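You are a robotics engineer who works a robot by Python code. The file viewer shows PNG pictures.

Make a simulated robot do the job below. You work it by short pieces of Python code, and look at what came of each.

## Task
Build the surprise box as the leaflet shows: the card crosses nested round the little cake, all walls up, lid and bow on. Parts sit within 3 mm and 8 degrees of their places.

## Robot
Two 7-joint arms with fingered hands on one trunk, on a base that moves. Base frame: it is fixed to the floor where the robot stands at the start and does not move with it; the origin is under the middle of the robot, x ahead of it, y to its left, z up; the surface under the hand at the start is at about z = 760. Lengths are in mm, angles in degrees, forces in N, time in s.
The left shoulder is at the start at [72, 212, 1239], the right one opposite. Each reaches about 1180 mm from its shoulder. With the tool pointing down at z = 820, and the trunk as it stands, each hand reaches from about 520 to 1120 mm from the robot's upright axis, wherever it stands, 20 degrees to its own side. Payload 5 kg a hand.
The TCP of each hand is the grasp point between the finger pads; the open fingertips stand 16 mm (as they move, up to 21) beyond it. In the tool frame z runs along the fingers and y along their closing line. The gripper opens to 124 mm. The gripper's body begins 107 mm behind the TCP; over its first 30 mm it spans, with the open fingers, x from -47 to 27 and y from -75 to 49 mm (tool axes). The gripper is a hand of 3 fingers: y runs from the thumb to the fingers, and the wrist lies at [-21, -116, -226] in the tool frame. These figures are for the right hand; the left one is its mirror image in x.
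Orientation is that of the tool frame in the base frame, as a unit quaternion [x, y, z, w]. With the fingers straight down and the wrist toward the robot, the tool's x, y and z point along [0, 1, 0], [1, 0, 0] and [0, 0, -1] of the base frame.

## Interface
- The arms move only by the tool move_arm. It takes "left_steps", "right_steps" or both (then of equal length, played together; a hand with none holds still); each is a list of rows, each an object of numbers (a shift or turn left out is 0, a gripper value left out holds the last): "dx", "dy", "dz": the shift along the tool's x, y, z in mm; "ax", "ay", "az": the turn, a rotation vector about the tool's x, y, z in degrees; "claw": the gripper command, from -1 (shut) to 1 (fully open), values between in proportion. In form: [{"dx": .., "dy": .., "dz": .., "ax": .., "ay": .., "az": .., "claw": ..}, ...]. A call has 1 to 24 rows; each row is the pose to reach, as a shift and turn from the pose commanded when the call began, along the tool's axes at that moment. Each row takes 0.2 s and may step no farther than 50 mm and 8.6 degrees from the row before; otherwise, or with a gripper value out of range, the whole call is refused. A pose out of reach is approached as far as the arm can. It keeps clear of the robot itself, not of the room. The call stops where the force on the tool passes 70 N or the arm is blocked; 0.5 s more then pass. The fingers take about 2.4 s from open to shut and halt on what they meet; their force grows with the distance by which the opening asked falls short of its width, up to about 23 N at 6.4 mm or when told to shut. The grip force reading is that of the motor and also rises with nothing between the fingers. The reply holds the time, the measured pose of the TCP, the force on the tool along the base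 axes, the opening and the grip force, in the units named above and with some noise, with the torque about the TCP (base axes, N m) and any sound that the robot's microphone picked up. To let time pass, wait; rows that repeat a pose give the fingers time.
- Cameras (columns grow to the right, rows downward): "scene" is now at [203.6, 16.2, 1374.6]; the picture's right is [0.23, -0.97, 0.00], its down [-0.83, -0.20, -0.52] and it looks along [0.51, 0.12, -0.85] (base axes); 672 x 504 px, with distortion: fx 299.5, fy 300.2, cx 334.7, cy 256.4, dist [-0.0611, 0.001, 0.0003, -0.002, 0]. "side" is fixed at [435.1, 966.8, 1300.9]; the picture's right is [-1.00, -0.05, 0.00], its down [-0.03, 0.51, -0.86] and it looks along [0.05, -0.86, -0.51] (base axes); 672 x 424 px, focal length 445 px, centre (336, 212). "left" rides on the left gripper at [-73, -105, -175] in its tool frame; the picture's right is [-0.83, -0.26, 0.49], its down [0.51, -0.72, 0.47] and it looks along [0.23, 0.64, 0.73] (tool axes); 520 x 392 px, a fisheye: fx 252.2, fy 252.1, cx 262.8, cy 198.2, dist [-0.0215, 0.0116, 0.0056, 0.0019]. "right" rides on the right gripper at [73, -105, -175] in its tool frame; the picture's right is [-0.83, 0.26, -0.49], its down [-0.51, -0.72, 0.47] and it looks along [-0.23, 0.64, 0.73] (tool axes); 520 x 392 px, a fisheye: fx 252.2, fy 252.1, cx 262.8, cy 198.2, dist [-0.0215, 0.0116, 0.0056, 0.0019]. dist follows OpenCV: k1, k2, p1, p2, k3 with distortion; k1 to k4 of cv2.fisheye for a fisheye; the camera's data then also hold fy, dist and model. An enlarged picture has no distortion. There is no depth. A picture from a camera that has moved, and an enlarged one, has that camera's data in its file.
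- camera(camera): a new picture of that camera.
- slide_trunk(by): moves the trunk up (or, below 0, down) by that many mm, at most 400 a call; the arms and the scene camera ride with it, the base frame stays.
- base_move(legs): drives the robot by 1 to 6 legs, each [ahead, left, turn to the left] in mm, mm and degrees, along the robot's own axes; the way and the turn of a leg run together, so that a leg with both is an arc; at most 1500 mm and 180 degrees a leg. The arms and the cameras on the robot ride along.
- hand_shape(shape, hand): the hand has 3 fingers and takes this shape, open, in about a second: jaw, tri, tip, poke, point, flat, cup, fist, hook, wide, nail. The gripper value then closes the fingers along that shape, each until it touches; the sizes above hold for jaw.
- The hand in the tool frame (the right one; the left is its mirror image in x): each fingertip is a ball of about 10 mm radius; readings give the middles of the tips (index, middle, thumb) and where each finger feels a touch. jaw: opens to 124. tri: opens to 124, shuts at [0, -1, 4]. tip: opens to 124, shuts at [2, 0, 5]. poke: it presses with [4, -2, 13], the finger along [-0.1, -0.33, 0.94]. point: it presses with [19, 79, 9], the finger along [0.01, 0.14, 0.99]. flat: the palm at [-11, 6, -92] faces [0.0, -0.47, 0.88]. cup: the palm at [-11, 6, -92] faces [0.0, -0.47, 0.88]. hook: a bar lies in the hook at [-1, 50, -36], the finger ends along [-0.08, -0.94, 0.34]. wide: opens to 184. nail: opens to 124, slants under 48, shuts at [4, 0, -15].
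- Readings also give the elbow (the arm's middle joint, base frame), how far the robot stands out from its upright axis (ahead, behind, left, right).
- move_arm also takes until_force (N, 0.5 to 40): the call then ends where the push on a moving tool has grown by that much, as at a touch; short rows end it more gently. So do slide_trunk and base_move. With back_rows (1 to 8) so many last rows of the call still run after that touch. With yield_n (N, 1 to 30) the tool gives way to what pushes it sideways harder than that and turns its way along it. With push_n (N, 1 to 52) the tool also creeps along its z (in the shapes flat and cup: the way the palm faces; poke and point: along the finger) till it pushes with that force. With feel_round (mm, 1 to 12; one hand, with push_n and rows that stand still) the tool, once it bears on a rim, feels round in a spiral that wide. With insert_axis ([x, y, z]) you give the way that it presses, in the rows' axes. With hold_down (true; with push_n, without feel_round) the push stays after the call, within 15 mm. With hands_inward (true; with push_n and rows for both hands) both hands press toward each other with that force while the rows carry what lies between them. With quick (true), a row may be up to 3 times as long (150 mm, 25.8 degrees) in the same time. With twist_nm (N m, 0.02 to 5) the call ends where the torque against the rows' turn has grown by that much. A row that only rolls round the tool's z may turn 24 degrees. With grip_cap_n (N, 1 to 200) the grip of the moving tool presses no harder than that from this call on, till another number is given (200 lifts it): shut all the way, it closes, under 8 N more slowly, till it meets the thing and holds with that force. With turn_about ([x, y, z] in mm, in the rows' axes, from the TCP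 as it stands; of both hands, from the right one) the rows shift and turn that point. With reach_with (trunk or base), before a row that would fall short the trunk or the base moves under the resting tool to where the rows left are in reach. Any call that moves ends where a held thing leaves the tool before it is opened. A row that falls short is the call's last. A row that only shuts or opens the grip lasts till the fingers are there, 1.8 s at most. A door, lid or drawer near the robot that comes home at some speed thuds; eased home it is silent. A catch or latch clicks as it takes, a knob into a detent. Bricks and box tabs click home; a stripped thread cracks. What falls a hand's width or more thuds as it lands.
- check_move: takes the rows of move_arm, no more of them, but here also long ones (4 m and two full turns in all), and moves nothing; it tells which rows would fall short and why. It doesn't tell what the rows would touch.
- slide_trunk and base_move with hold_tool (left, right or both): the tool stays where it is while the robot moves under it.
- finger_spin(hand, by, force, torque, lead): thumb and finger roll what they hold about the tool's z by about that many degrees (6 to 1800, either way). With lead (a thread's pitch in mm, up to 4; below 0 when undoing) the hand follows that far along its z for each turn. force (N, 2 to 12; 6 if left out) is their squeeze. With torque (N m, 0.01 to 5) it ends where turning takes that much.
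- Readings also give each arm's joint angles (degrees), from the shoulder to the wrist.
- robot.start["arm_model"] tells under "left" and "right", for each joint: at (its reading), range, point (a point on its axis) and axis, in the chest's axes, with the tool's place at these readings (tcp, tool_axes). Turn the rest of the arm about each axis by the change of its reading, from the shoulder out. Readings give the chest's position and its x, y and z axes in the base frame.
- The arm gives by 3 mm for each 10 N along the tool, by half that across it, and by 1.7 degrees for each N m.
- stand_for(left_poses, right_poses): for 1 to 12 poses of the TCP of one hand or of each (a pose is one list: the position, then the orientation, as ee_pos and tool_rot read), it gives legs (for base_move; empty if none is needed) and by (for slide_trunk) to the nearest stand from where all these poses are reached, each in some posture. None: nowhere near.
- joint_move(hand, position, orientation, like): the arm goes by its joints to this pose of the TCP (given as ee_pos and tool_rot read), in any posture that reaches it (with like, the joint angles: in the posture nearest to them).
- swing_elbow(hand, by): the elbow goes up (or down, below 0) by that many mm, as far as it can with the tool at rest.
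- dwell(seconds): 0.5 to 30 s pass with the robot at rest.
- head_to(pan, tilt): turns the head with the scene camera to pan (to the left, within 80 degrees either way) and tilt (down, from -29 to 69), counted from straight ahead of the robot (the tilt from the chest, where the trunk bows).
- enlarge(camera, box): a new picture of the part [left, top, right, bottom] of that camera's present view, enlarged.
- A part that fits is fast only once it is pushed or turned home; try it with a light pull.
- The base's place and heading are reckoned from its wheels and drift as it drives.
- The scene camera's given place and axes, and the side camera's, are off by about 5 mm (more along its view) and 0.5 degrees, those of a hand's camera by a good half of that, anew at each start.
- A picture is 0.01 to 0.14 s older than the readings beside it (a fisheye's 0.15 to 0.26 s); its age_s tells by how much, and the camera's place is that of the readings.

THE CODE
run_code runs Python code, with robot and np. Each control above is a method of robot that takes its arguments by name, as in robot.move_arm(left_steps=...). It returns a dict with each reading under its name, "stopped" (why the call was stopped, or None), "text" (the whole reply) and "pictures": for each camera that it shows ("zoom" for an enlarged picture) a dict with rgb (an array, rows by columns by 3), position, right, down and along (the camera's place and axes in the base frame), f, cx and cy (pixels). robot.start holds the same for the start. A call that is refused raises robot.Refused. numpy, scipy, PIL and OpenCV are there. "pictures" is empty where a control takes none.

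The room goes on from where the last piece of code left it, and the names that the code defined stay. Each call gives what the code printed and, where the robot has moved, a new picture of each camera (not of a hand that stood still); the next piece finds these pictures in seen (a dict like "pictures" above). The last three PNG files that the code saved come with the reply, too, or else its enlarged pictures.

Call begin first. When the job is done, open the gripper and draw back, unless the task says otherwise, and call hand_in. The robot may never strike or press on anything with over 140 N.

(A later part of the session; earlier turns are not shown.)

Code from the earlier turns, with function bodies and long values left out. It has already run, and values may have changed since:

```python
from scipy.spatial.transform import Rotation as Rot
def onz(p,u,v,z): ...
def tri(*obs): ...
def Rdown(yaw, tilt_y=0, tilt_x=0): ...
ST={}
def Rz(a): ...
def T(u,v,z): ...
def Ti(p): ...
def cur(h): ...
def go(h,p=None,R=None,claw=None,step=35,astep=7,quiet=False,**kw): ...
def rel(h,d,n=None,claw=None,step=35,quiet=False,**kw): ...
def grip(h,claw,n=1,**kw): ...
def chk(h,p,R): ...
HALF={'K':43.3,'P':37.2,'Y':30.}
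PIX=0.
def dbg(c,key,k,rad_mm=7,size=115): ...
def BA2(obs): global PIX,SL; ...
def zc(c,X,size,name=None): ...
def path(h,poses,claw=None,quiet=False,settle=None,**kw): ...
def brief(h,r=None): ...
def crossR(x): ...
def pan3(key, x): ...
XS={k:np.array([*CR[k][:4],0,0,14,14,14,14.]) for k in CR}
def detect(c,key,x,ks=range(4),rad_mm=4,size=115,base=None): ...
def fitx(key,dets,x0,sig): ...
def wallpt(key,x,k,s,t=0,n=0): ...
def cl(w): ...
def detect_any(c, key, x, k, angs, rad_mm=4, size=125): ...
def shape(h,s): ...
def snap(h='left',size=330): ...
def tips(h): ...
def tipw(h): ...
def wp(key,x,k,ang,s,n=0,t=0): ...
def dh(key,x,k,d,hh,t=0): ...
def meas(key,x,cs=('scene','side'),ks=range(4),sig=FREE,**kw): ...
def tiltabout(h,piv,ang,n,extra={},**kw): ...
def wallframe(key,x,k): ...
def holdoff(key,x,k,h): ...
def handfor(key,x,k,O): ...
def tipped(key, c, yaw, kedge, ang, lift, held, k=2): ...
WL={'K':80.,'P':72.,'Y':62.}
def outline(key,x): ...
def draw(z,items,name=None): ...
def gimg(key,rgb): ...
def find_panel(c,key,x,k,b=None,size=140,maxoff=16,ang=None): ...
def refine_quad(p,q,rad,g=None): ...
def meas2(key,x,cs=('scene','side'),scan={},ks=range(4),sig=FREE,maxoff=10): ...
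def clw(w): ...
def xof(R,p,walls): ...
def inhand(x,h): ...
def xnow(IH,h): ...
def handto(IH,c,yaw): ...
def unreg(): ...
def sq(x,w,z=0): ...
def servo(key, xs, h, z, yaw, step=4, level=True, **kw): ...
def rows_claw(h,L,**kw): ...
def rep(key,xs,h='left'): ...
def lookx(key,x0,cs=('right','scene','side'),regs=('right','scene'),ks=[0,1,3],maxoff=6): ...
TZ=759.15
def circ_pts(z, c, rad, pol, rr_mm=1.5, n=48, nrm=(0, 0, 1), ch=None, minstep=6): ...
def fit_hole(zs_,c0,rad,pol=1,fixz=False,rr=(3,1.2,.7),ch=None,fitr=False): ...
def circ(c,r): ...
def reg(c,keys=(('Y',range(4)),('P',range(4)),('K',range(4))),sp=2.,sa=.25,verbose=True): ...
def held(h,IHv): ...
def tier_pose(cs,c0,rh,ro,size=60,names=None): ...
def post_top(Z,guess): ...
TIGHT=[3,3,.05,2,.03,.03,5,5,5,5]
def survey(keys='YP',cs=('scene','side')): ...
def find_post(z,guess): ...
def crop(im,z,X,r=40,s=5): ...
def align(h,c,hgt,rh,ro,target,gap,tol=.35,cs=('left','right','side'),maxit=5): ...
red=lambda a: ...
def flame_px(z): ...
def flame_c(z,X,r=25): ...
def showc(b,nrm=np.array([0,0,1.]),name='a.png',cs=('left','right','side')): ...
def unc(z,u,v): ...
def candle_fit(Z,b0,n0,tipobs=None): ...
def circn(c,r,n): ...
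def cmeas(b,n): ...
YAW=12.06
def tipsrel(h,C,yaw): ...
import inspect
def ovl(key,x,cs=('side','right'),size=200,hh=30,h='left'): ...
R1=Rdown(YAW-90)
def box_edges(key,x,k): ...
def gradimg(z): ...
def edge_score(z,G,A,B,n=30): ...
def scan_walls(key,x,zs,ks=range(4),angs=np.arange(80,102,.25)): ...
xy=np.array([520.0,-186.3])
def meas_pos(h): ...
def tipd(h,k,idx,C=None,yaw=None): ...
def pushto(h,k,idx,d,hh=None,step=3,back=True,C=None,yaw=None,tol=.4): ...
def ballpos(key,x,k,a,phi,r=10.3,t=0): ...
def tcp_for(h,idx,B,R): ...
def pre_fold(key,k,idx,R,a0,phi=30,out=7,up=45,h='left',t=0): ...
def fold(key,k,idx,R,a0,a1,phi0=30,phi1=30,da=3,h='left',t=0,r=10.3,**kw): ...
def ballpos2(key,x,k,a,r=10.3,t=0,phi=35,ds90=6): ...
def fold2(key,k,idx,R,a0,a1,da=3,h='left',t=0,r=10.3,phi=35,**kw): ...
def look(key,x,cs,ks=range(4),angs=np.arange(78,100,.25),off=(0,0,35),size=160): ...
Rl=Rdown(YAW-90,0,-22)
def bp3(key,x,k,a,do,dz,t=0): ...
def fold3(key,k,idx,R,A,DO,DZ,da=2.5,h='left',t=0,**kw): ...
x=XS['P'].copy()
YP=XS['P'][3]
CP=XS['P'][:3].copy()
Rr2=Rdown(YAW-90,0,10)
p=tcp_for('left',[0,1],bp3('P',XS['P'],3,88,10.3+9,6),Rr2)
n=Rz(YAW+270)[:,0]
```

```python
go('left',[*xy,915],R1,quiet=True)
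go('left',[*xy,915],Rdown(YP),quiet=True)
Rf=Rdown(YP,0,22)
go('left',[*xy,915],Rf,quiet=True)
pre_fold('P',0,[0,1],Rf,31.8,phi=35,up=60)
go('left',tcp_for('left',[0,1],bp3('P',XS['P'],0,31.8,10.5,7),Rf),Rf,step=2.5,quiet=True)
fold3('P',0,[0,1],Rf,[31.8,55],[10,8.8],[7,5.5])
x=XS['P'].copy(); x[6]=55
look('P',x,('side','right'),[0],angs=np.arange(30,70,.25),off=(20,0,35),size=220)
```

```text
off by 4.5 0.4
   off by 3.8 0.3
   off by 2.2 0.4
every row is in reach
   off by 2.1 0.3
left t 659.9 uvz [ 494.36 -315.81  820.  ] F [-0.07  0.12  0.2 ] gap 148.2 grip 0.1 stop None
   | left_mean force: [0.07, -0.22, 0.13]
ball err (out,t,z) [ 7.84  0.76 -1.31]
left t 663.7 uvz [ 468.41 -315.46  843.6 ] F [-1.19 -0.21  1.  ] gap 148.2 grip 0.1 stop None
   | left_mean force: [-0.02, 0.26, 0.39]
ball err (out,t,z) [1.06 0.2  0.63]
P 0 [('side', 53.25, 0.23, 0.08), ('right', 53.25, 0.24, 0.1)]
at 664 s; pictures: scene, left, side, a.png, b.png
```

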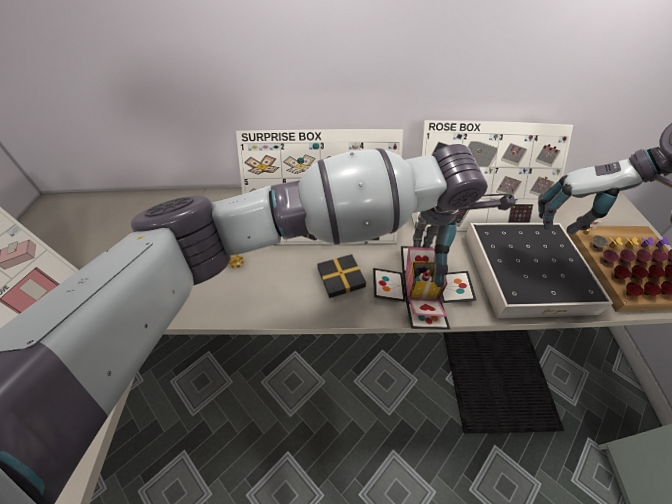

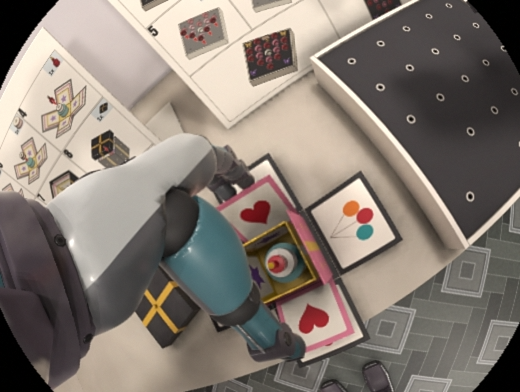

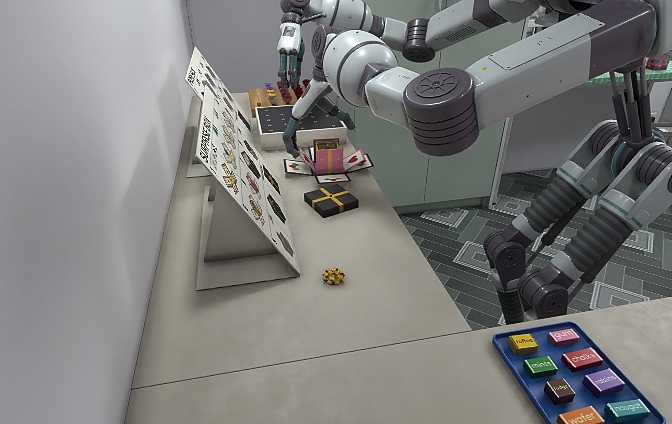

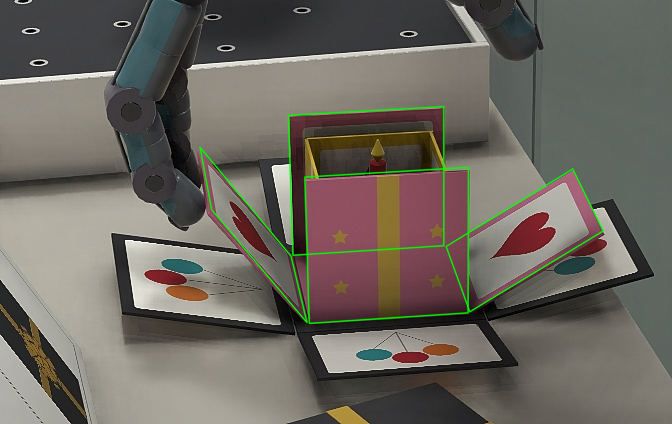

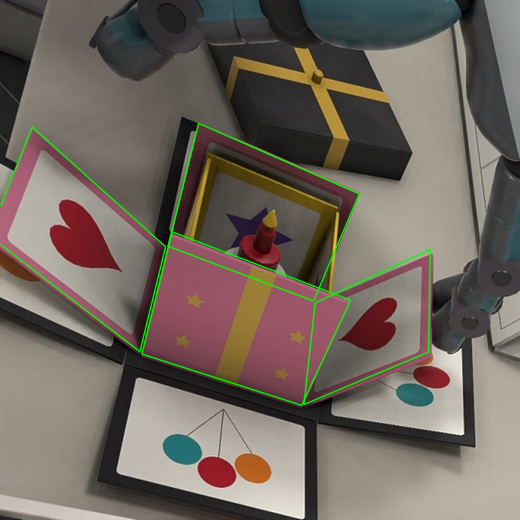

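```python
fold3('P',0,[0,1],Rf,[55,87],[8.8,10.2],[5.5,6],da=3)
pushto('left',0,[0,1],38+1.5+10.0,C=CP,yaw=YP,back=False)
n=Rz(YAW)[:,0]
rel('left',n*12,step=6,quiet=True); rel('left',[0,0,45],quiet=True)
XS['P'][6]=90
look('P',XS['P'],('side','right'),[0],angs=np.arange(85,94,.25))
go('left',[*xy,915],Rdown(YP),quiet=True)
Rn=Rdown(YP,0,-22)
go('left',[*xy,915],Rn,quiet=True)
pre_fold('P',2,[2],Rn,30.6,phi=35,up=60)
go('left',tcp_for('left',[2],bp3('P',XS['P'],2,30.6,11.3,7),Rn),Rn,step=2.5,quiet=True)
fold3('P',2,[2],Rn,[30.6,55],[11,9.5],[7,4.5])
x=XS['P'].copy(); x[8]=55
look('P',x,('side','right'),[2],angs=np.arange(30,70,.25),off=(-20,0,35),size=220)
```

```text
left t 666.6 uvz [ 430.75 -314.02  856.4 ] F [-0.32 -0.02 -0.7 ] gap 148.2 grip 0.1 stop None
   | left_mean force: [-0.01, -0.54, -0.14]
ball err (out,t,z) [-0.77 -1.3   0.11]
wall 0 tip d,h [49.86 66.43] n 2
P 0 [('side', 90.25, 0.23, 0.15), ('right', 90.25, 0.23, 0.15)]
every row is in reach
   off by 4.8 0.3
   off by 4.9 0.1
left t 676.5 uvz [ 422.64 -308.29  819.8 ] F [ 0.11 -0.75  0.6 ] gap 148.2 grip 0.1 stop None
   | left_mean force: [0.14, 0.0, -0.15]
ball err (out,t,z) [ 5.68 -0.38  1.38]
left t 680.1 uvz [ 446.83 -309.42  842.8 ] F [ 0.19 -0.05 -1.6 ] gap 148.2 grip 0.0 stop None
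   | left_mean force: [-0.57, -0.19, -0.08]
ball err (out,t,z) [ 0.66 -0.82  0.36]
P 2 [('side', 55.0, 0.24, 0.07), ('right', 55.25, 0.23, 0.06)]
at 680 s; pictures: scene, left, side, a.png, b.png
```

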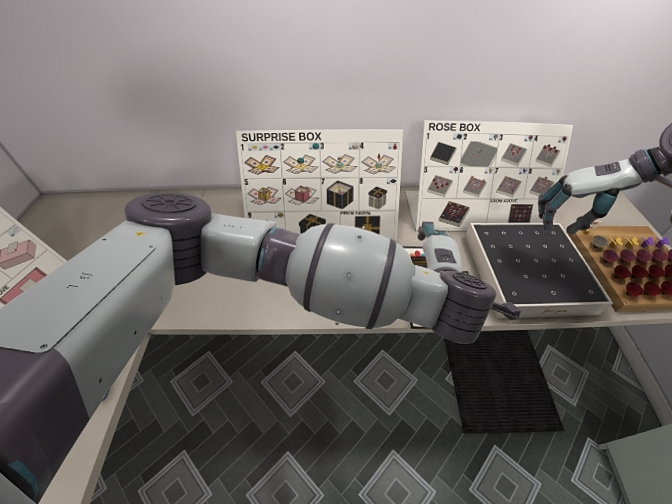

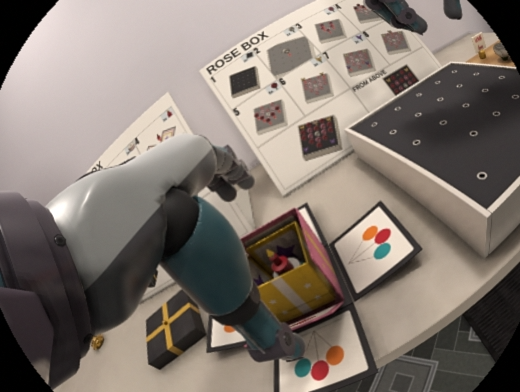

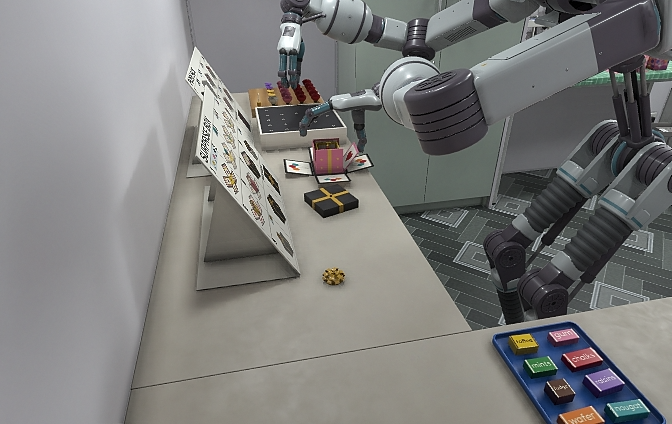

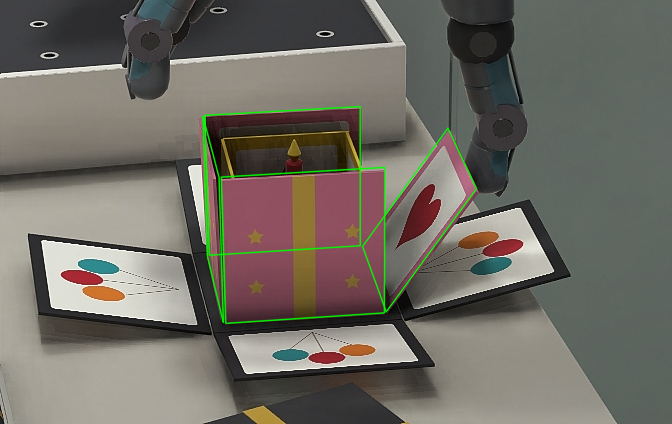

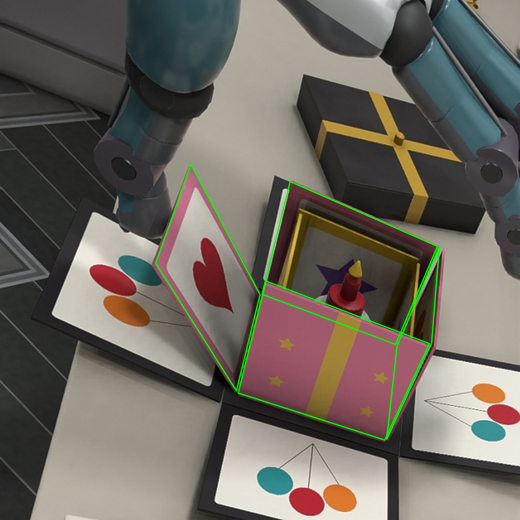

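```python
fold3('P',2,[2],Rn,[55,86.5],[9.5,10.2],[4.5,6],da=3)
pushto('left',2,[2],38+1.5+10.6,C=CP,yaw=YP,back=False)
n=Rz(YAW+180)[:,0]
rel('left',n*12,step=6,quiet=True); rel('left',[0,0,45],quiet=True)
XS['P'][8]=90
go('left',[*xy,925],Rdown(YP),quiet=True)
go('left',T(470,-250,940),Rdown(YP-70),quiet=True)
look('P',XS['P'],('scene','left','right'),angs=np.arange(86,94,.25))
survey('K'); print(XS['K'])
```

```text
left t 683.0 uvz [ 483.82 -312.24  854.2 ] F [ 0.39 -0.1   0.1 ] gap 148.2 grip 0.2 stop None
   | left_mean force: [-0.33, -0.02, -0.16]
ball err (out,t,z) [-0.74 -0.12 -1.11]
wall 2 tip d,h [49.66 64.87] n 2
   off by 3.5 0.4
P 0 [('scene', 90.0, 0.24, 0.13), ('left', 89.5, 0.23, 0.13), ('right', 90.25, 0.23, 0.16)]
P 1 [('scene', 90.75, 0.24, 0.17), ('left', 90.25, 0.24, 0.16), ('right', 91.5, 0.23, 0.13)]
P 2 [('scene', 90.0, 0.24, 0.19), ('left', 90.25, 0.24, 0.08), ('right', 90.5, 0.22, 0.14)]
P 3 [('scene', 90.5, 0.24, 0.16), ('left', 91.0, 0.23, 0.11), ('right', 89.75, 0.23, 0.11)]
K uvz [ 456.54 -311.67  760.66] ypr [11.97  0.01 -0.  ] walls [11.91 11.74 12.06 14.  ] [('sc1', 0.04), ('sc2', 0.06), ('si0', 0.02), ('si2', 0.07)]
[ 520.36 -186.53  760.66   11.97    0.01   -0.     11.91   11.74   12.06   14.  ]
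at 691 s; pictures: scene, left, side, a.png, b.png, c.png
```

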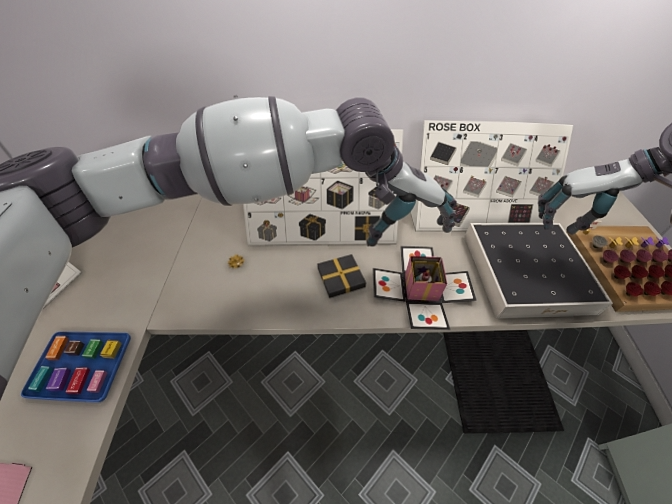

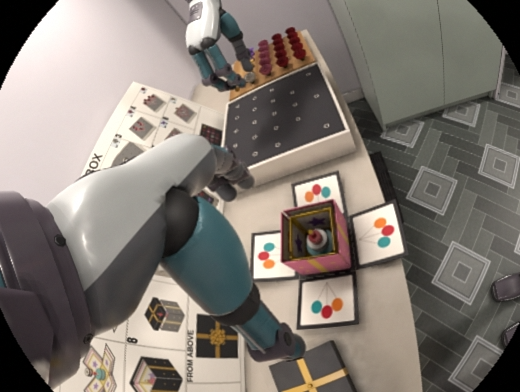

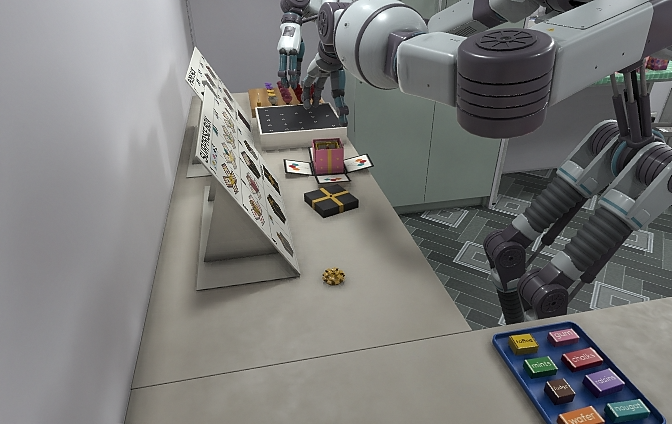

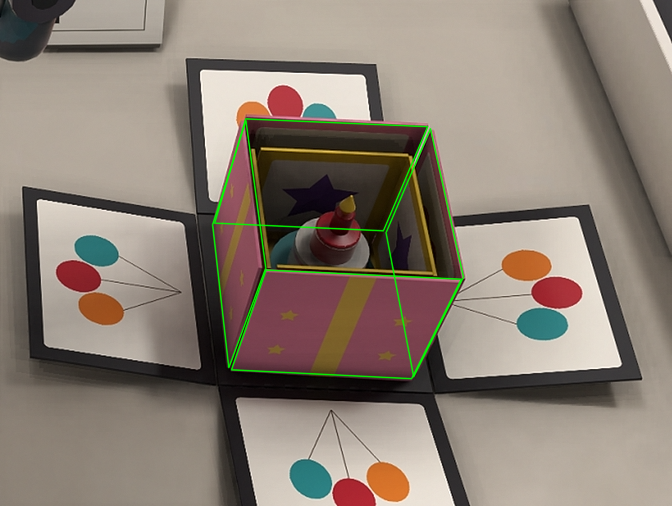

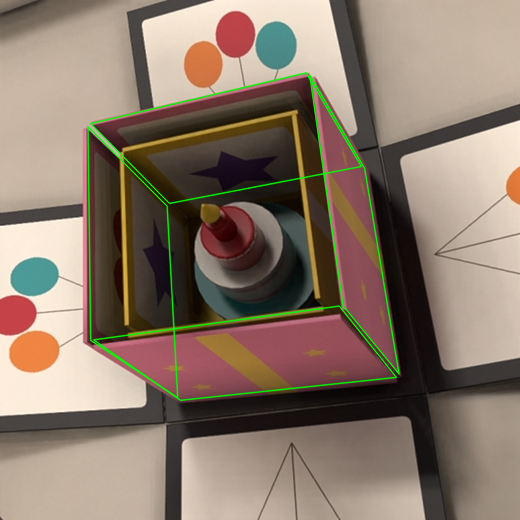

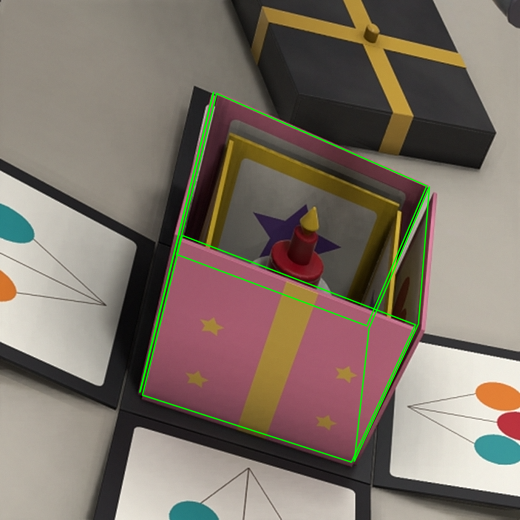

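```python
XS['P'][6:]=[90,90.8,90.2,90.3]; XS['K'][9]=12
shape('left','tip'); grip('left',cl(104),4); print(tips('left'))
zl=zc('scene',T(501,-106,775),200,'a.png'); zs_=zc('side',T(501,-106,775),200,'b.png'); zr=zc('scene',T(440,-470,790),260,'c.png')
```

```text
tip 118.8 [[0.5, 70.2, 2.1], [12.9, -4.0, -55.0], [0.1, -71.8, 1.6]]
left t 693.2 uvz [ 469.69 -249.45  939.1 ] F [-0.15 -0.17  0.1 ] gap 103.7 grip 0.1 stop None
   | left_mean force: [-0.09, -0.05, 0.0]
[[ -1.1  61.3   5.1]
 [ 13.1  -3.7 -56.1]
 [  0.4 -63.5   3.1]]
at 693 s; pictures: scene, left, side, a.png, b.png, c.png
```

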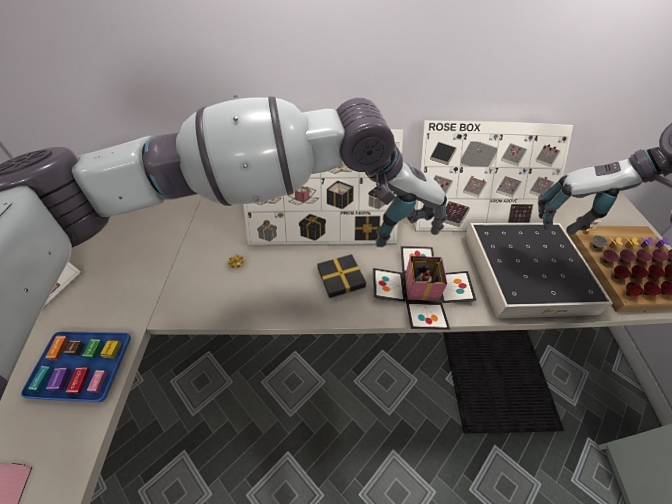

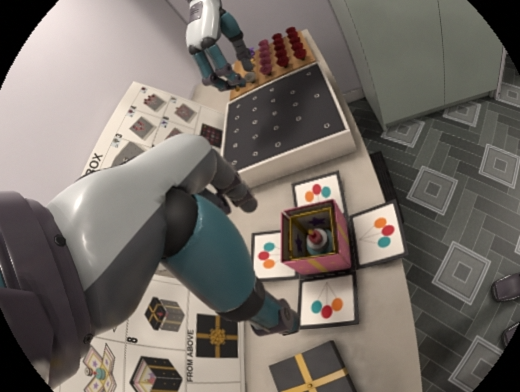

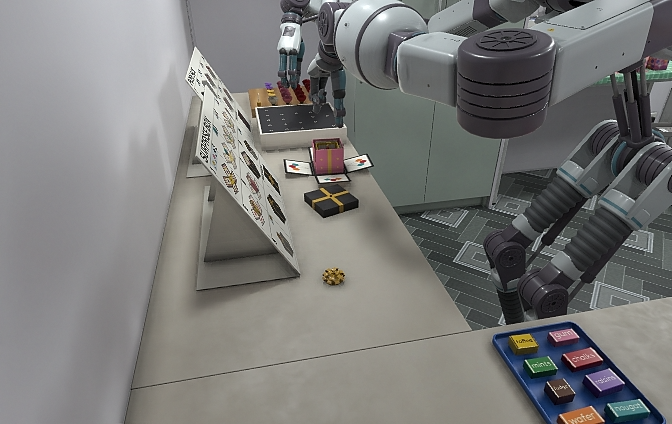

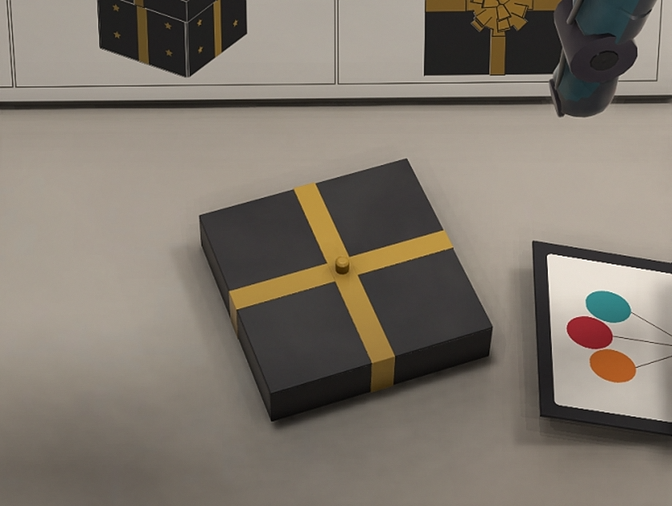

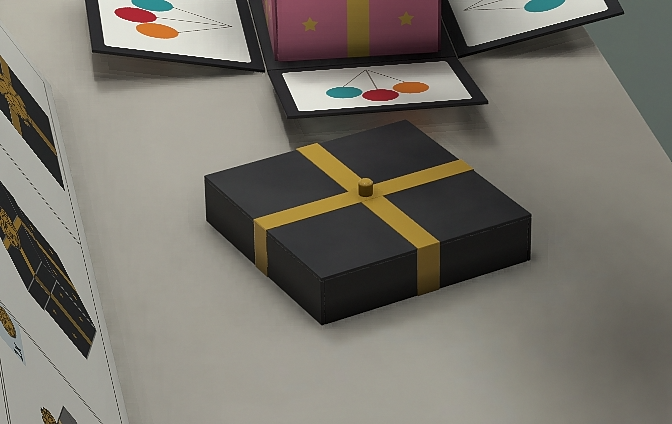

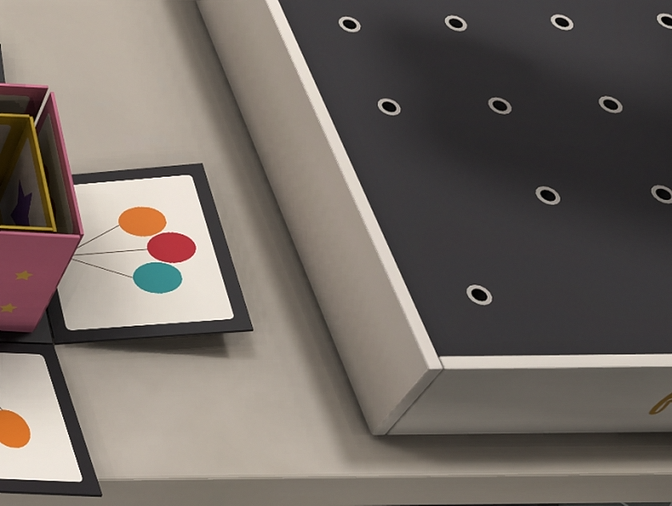

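```python
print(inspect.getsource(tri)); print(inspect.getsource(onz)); print(PIX)
A=[(199.5,215),(407.5,158.5),(493,327),(271,393)]; B=[(322,278),(204.5,176),(406,120.5),(531,214)]
# scene: far-left, far-right, near-right, near-left ; side: far-left,(322,278)
LC=[]
for a,b in zip(A,B):
    X=tri([(zl,np.array(a)+PIX),(zs_,np.array(b)+PIX)]); print(X); LC.append(X[0] if isinstance(X,tuple) else X)
LC=np.array(LC); print([Ti(c) for c in LC]); print([np.linalg.norm(LC[i]-LC[(i+1)%4]) for i in range(4)])
for px in [(371,434),(197,5)]: print('rose bottom',Ti(onz(zr,np.array(px)+PIX,TZ)))
for zz in (805,810,815,820): print(zz,Ti(onz(zr,np.array((429,369))+PIX,zz)),Ti(onz(zr,np.array((267,0))+PIX,zz)))
```

```text
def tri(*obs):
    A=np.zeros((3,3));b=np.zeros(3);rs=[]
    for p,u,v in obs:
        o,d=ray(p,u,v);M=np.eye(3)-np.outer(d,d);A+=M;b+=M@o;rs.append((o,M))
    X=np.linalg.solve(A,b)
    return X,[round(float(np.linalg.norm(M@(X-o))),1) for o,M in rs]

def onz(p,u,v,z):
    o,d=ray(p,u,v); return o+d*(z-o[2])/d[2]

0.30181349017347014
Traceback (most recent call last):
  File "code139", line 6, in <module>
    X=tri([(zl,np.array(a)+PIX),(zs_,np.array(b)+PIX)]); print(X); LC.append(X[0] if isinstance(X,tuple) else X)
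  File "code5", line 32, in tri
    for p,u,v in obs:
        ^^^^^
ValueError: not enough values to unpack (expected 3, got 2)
at 693 s; pictures: none, as the robot has not moved
```

```python
LC=[]
for a,b in zip(A,B):
    X,e=tri((zl,a[0]+PIX,a[1]+PIX),(zs_,b[0]+PIX,b[1]+PIX)); print(Ti(X),e); LC.append(X)
LC=np.array(LC); print([np.linalg.norm(LC[i]-LC[(i+1)%4]) for i in range(4)])
for px in [(371,434),(197,5)]: print('rose bottom',Ti(onz(zr,*px,TZ)))
for zz in (805,810,815,820): print(zz,Ti(onz(zr,429,369,zz)),Ti(onz(zr,267,0,zz)))
```

```text
[516.94 -46.74 780.64] [0.3, 0.3]
[ 549.3  -138.18  780.19] [0.2, 0.2]
[ 458.18 -170.08  779.89] [0.2, 0.2]
[426.09 -78.94 780.34] [0.0, 0.0]
[np.float64(97.00022171171439), np.float64(96.54657343240167), np.float64(96.6243845487972), np.float64(96.3890628821693)]
rose bottom [ 367.83 -475.78  759.15]
rose bottom [ 609.16 -473.13  759.15]
805 [ 371.84 -480.9   805.  ] [ 570.2  -479.32  805.  ]
810 [ 368.93 -477.59  810.  ] [ 565.59 -476.02  810.  ]
815 [ 366.02 -474.27  815.  ] [ 560.98 -472.72  815.  ]
820 [ 363.12 -470.95  820.  ] [ 556.37 -469.42  820.  ]
at 693 s; pictures: none, as the robot has not moved
```

```python
K=XS['K']; YK=K[3]; CK=K[:3].copy()
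def side_R(k): return Rdown(YK-90) if k in (0,2) else Rdown(YK)
for k in range(4):
    for a in (12,60):
        p=wp('K',K,k,a,70); print(k,a,Ti(p),chk('left',p+[0,0,1],side_R(k)).split('\n')[0])
k=0; R=side_R(k); p=wp('K',K,k,12,70)
grip('left',cl(110),3)
go('left',[p[0],p[1],900],R,quiet=True); go('left',[p[0],p[1],800],R,quiet=True); go('left',[p[0],p[1],785],R,step=5)
print(tipsrel('left',CK,YK+90*k))
z=zc('side',p,200,'a.png'); z=zc('left',p,200,'b.png'); z=zc('right',p,200,'c.png')
```

```text
0 12 [ 569.89 -316.88  775.21] every row is in reach
0 60 [ 536.46 -315.34  821.28] every row is in reach
1 12 [ 461.75 -198.32  775.21] every row is in reach
1 60 [ 460.22 -231.75  821.28] every row is in reach
2 12 [ 343.19 -306.46  775.23] every row is in reach
2 60 [ 376.63 -307.99  821.29] every row is in reach
3 12 [ 451.33 -425.02  775.23] every row is in reach
3 60 [ 452.87 -391.58  821.29] every row is in reach
left t 694.2 uvz [ 469.69 -249.45  939.1 ] F [0.15 0.17 1.2 ] gap 109.2 grip 0.1 stop None
   | left_mean force: [-0.03, -0.19, 0.04]
   off by 2.0 0.3
left t 698.0 uvz [ 567.48 -318.32  785.5 ] F [ 1.75 -0.04  0.  ] gap 109.2 grip 0.1 stop None
   | left_mean force: [-0.08, 0.14, 0.14]
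   off by 2.9 0.2
[[110.4  -65.56  19.58]
 [124.03   2.37  82.05]
 [111.88  64.44  22.19]]
at 698 s; pictures: scene, left, side, a.png, b.png, c.png
```

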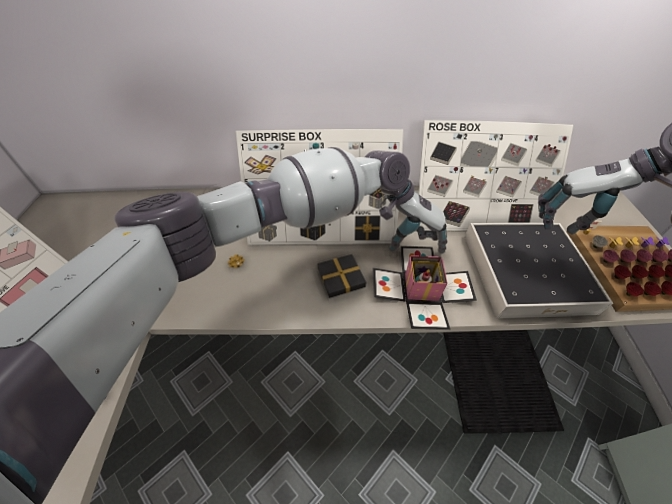

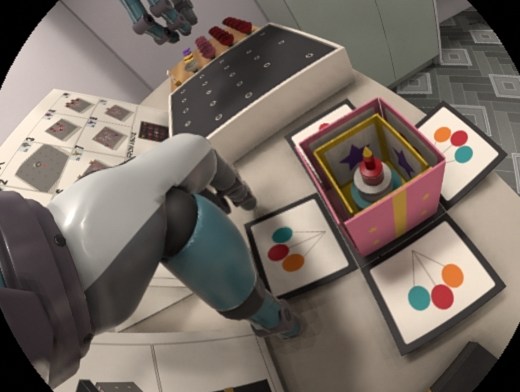

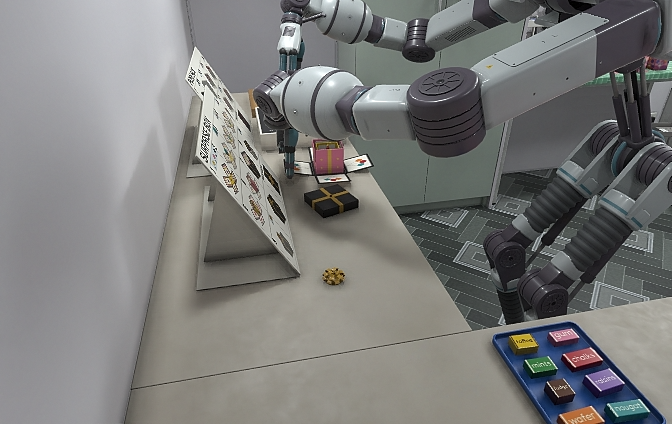

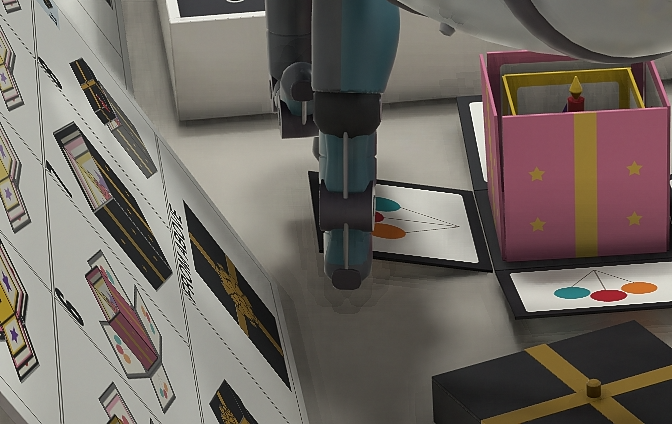

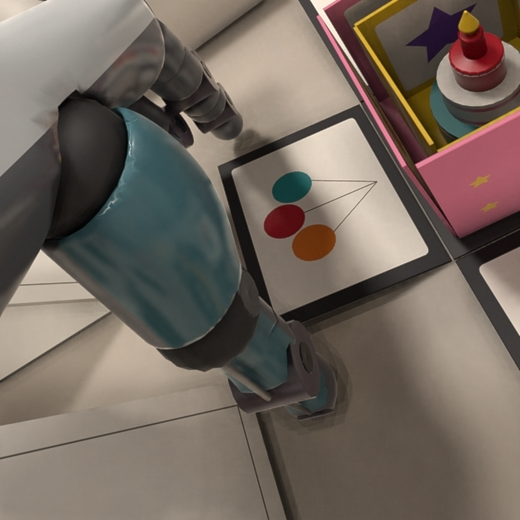

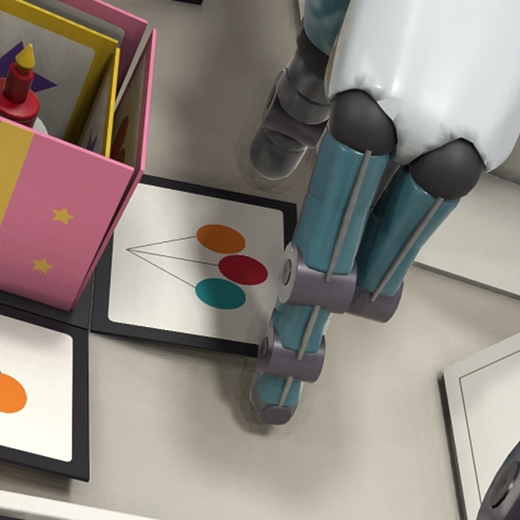

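```python
grip('left',cl(98),3)
go('left',[p[0],p[1],780],R,step=3); print(tipsrel('left',CK,YK+90*k))
r=rel('left',[0,0,-9],n=9,until_force=1.5); print(tipsrel('left',CK,YK+90*k), ST.get('left_touch'))
```

```text
left t 699.2 uvz [ 567.58 -318.35  785.5 ] F [0.13 0.48 0.1 ] gap 98.5 grip 0.0 stop None
   | left_mean force: [0.2, 0.34, -0.23]
left t 700.3 uvz [ 569.24 -317.13  779.8 ] F [ 0.1  -0.03 -0.1 ] gap 98.5 grip 0.1 stop None
   | left_mean force: [-0.36, 0.09, -0.25]
[[112.81 -58.59  14.46]
 [125.73   3.64  76.35]
 [112.38  59.82  15.3 ]]
left t 702.5 uvz [ 570.53 -316.95  774.2 ] F [-0.22 -0.46  0.1 ] gap 98.4 grip 0.1 stop stopped in row 8 (left hand): the force on the tool changed by as much as was asked; the commanded pose now lies on the row's line, as far along as the tool got
   | stopped in row 8 (left hand): the force on the tool changed by as much as was asked; the commanded pose now lies on the row's line, as far along as the tool got
[[114.09 -58.35   8.86]
 [127.01   3.88  70.75]
 [113.65  60.06   9.7 ]] [[-7.5, 7.9, 6.0], [5.9, 7.3, 4.7], [0.2, -7.9, 3.9]]
at 702 s; pictures: scene, left, side
```

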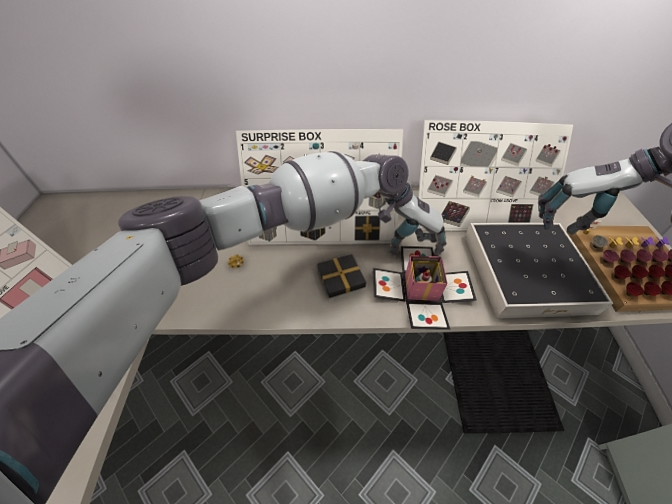

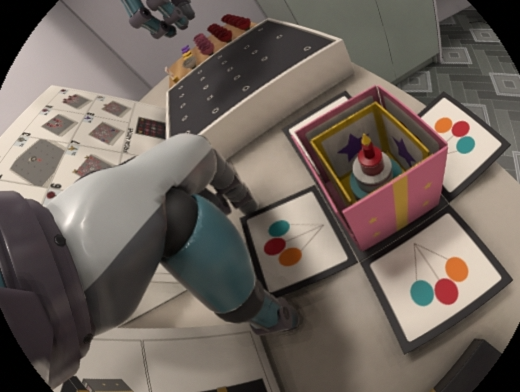

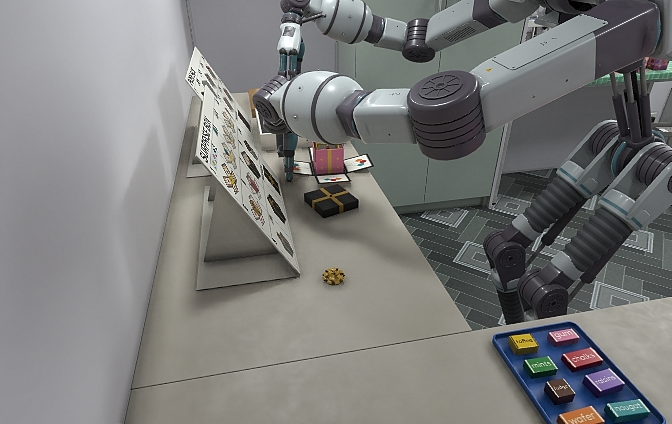

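```python
p0,_=cur('left'); go('left',[p0[0],p0[1],775.6],R,step=1); print(tipsrel('left',CK,YK+90*k))
grip('left',cl(80),3,grip_cap_n=3); print(tipsrel('left',CK,YK+90*k), ST.get('left_touch'))
z=zc('side',p,200,'a.png'); z=zc('left',p,200,'b.png'); z=zc('right',p,200,'c.png')
```

```text
left t 703.3 uvz [ 570.89 -317.15  775.  ] F [-0.41  0.    0.5 ] gap 98.0 grip 0.1 stop None
   | left_mean force: [0.07, 0.04, -0.13]
[[113.56 -58.63   8.96]
 [127.38   3.7   71.55]
 [114.02  59.88  10.5 ]]
left t 704.7 uvz [ 570.77 -317.22  775.  ] F [0.13 0.9  0.9 ] gap 81.7 grip 2.9 stop None
   | left_mean force: [-0.02, 0.07, 0.11]
   | left_touch: [[-1.4, 44.9, 0.1], -, [0.2, -43.4, 0.9]]
[[114.34 -51.99   9.55]
 [127.84   3.81  77.06]
 [113.7   51.91  11.22]] [[-1.4, 44.9, 0.1], None, [0.2, -43.4, 0.9]]
at 705 s; pictures: scene, left, side, a.png, b.png, c.png
```

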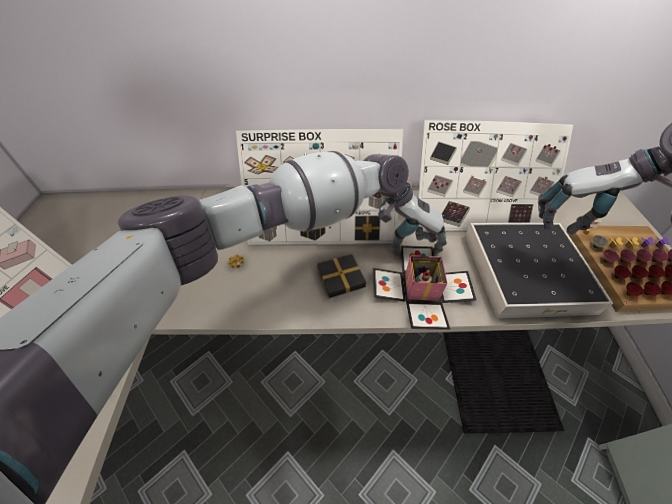

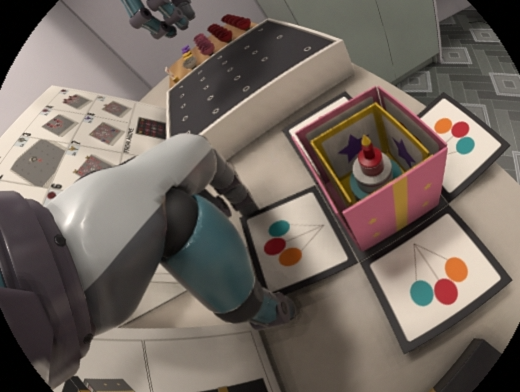

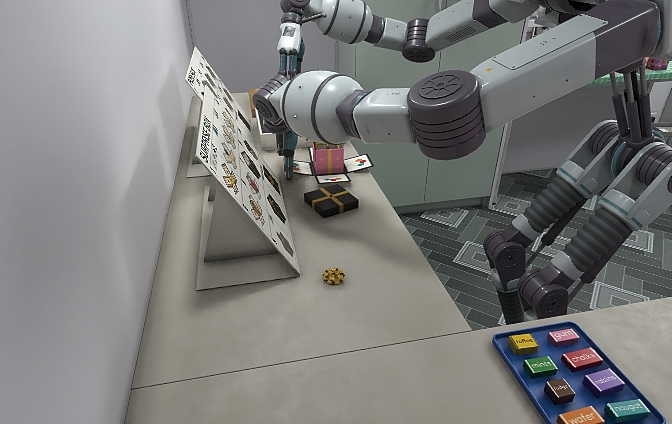

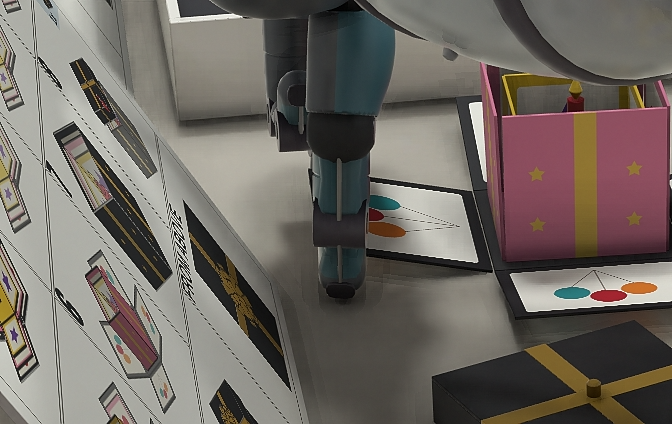

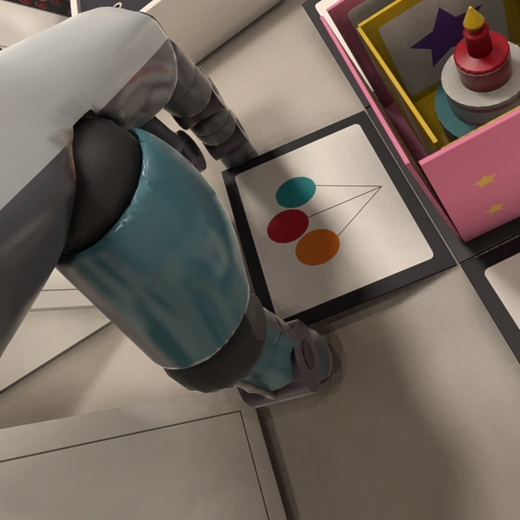

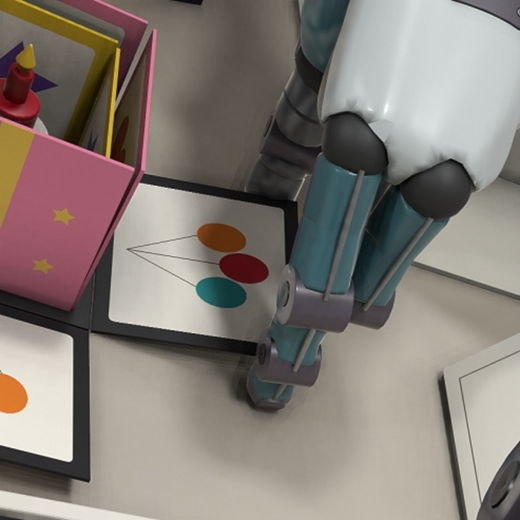

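```python
def swing(h,key,k,dang,da=2.,**kw):
    x=XS[key]; Hn=x[:3]+Rz(x[3]+90*k)@np.array([HALF[key],0,0]); ax=-Rz(x[3]+90*k)[:,1]
    p0,R0_=cur(h); n=int(np.ceil(abs(dang)/da)); P_=[]
    for a in np.linspace(0,dang,n+1)[1:]:
        M=Rot.from_rotvec(ax*np.radians(a)).as_matrix(); P_.append((Hn+M@(p0-Hn),M@R0_))
    print(chk(h,*P_[-1]).split('\n')[0])
    return path(h,P_,**kw)
swing('left','K',0,8)
print(tipsrel('left',CK,YK+90*k), ST.get('left_touch'))
x=XS['K'].copy(); x[6]=20
look('K',x,('left','right'),[0],angs=np.arange(10,40,.25),off=(70,15,20),size=220)
```

```text
every row is in reach
left t 706.0 uvz [ 567.28 -317.13  784.3 ] F [ 0.31 -0.39 -0.4 ] gap 81.8 grip 2.9 stop None
   | left_mean force: [0.03, -0.21, -0.79]
   | left_touch: [[-2.0, 45.1, -0.4], -, [0.1, -42.8, 0.5]]
[[111.55 -52.06  18.82]
 [115.24   3.45  88.2 ]
 [110.61  51.83  20.54]] [[-2.0, 45.1, -0.4], None, [0.1, -42.8, 0.5]]
K 0 [('left', 27.75, 0.24, 0.22), ('right', 11.75, 0.09, 0.06)]
at 706 s; pictures: scene, left, side, a.png, b.png
```

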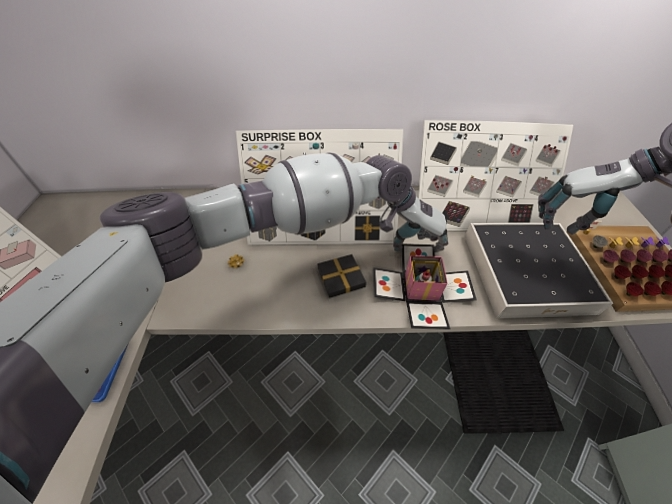

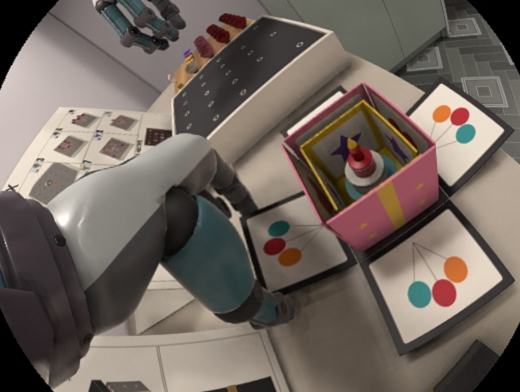

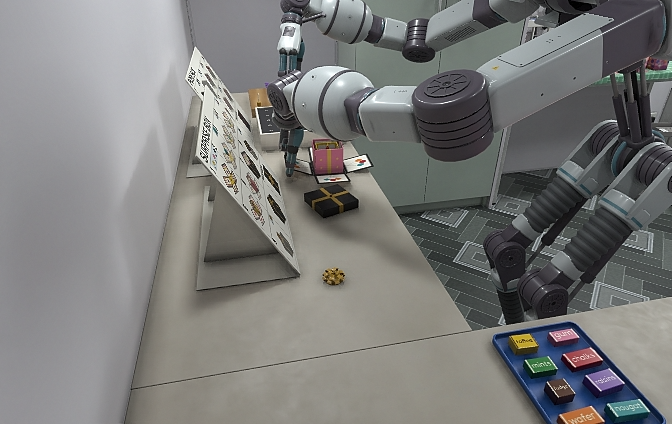

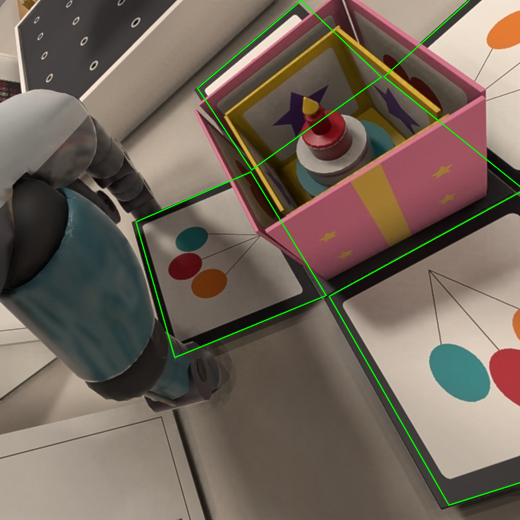

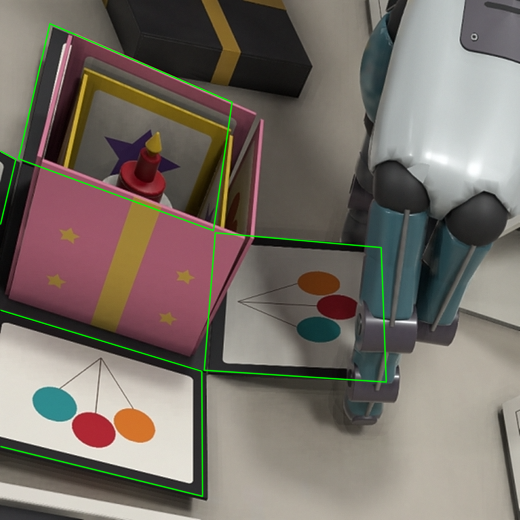

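```python
swing('left','K',0,16)
grip('left',cl(104),3)
p0,Rc=cur('left'); rel('left',-Rc[:,2]*30+[0,0,10],step=10,quiet=True); rel('left',[0,0,70],quiet=True)
x=XS['K'].copy(); x[6]=36
x=meas2('K',x,cs=('side','scene'),scan={0:[36,32]},sig=TIGHT,maxoff=5)
look('K',x,('side','right'),[0],angs=np.arange(20,50,.25),off=(30,5,20),size=260)
```

```text
every row is in reach
left t 708.1 uvz [ 558.82 -316.27  801.4 ] F [-0.27  0.17  0.1 ] gap 81.5 grip 3.0 stop None
   | left_mean force: [-0.24, 0.18, 0.02]
   | left_touch: [[-1.4, 45.3, -1.4], -, [-0.3, -42.8, -0.6]]
left t 709.9 uvz [ 558.94 -316.2   801.5 ] F [-0.19  0.05 -0.4 ] gap 102.0 grip 0.0 stop None
   | left_mean force: [-0.24, 0.01, 0.02]
K uvz [ 458.19 -312.06  760.65] ypr [12.21  0.02 -0.02] walls [37.53 11.63 11.95 12.  ] [('si0', 0.15), ('si1', 0.05), ('si2', 0.07), ('sc1', 0.1), ('sc2', 1.44)]
K 0 [('side', 38.0, 0.24, 0.01), ('right', 31.5, 0.24, 0.21)]
at 712 s; pictures: scene, left, side, a.png, b.png
```

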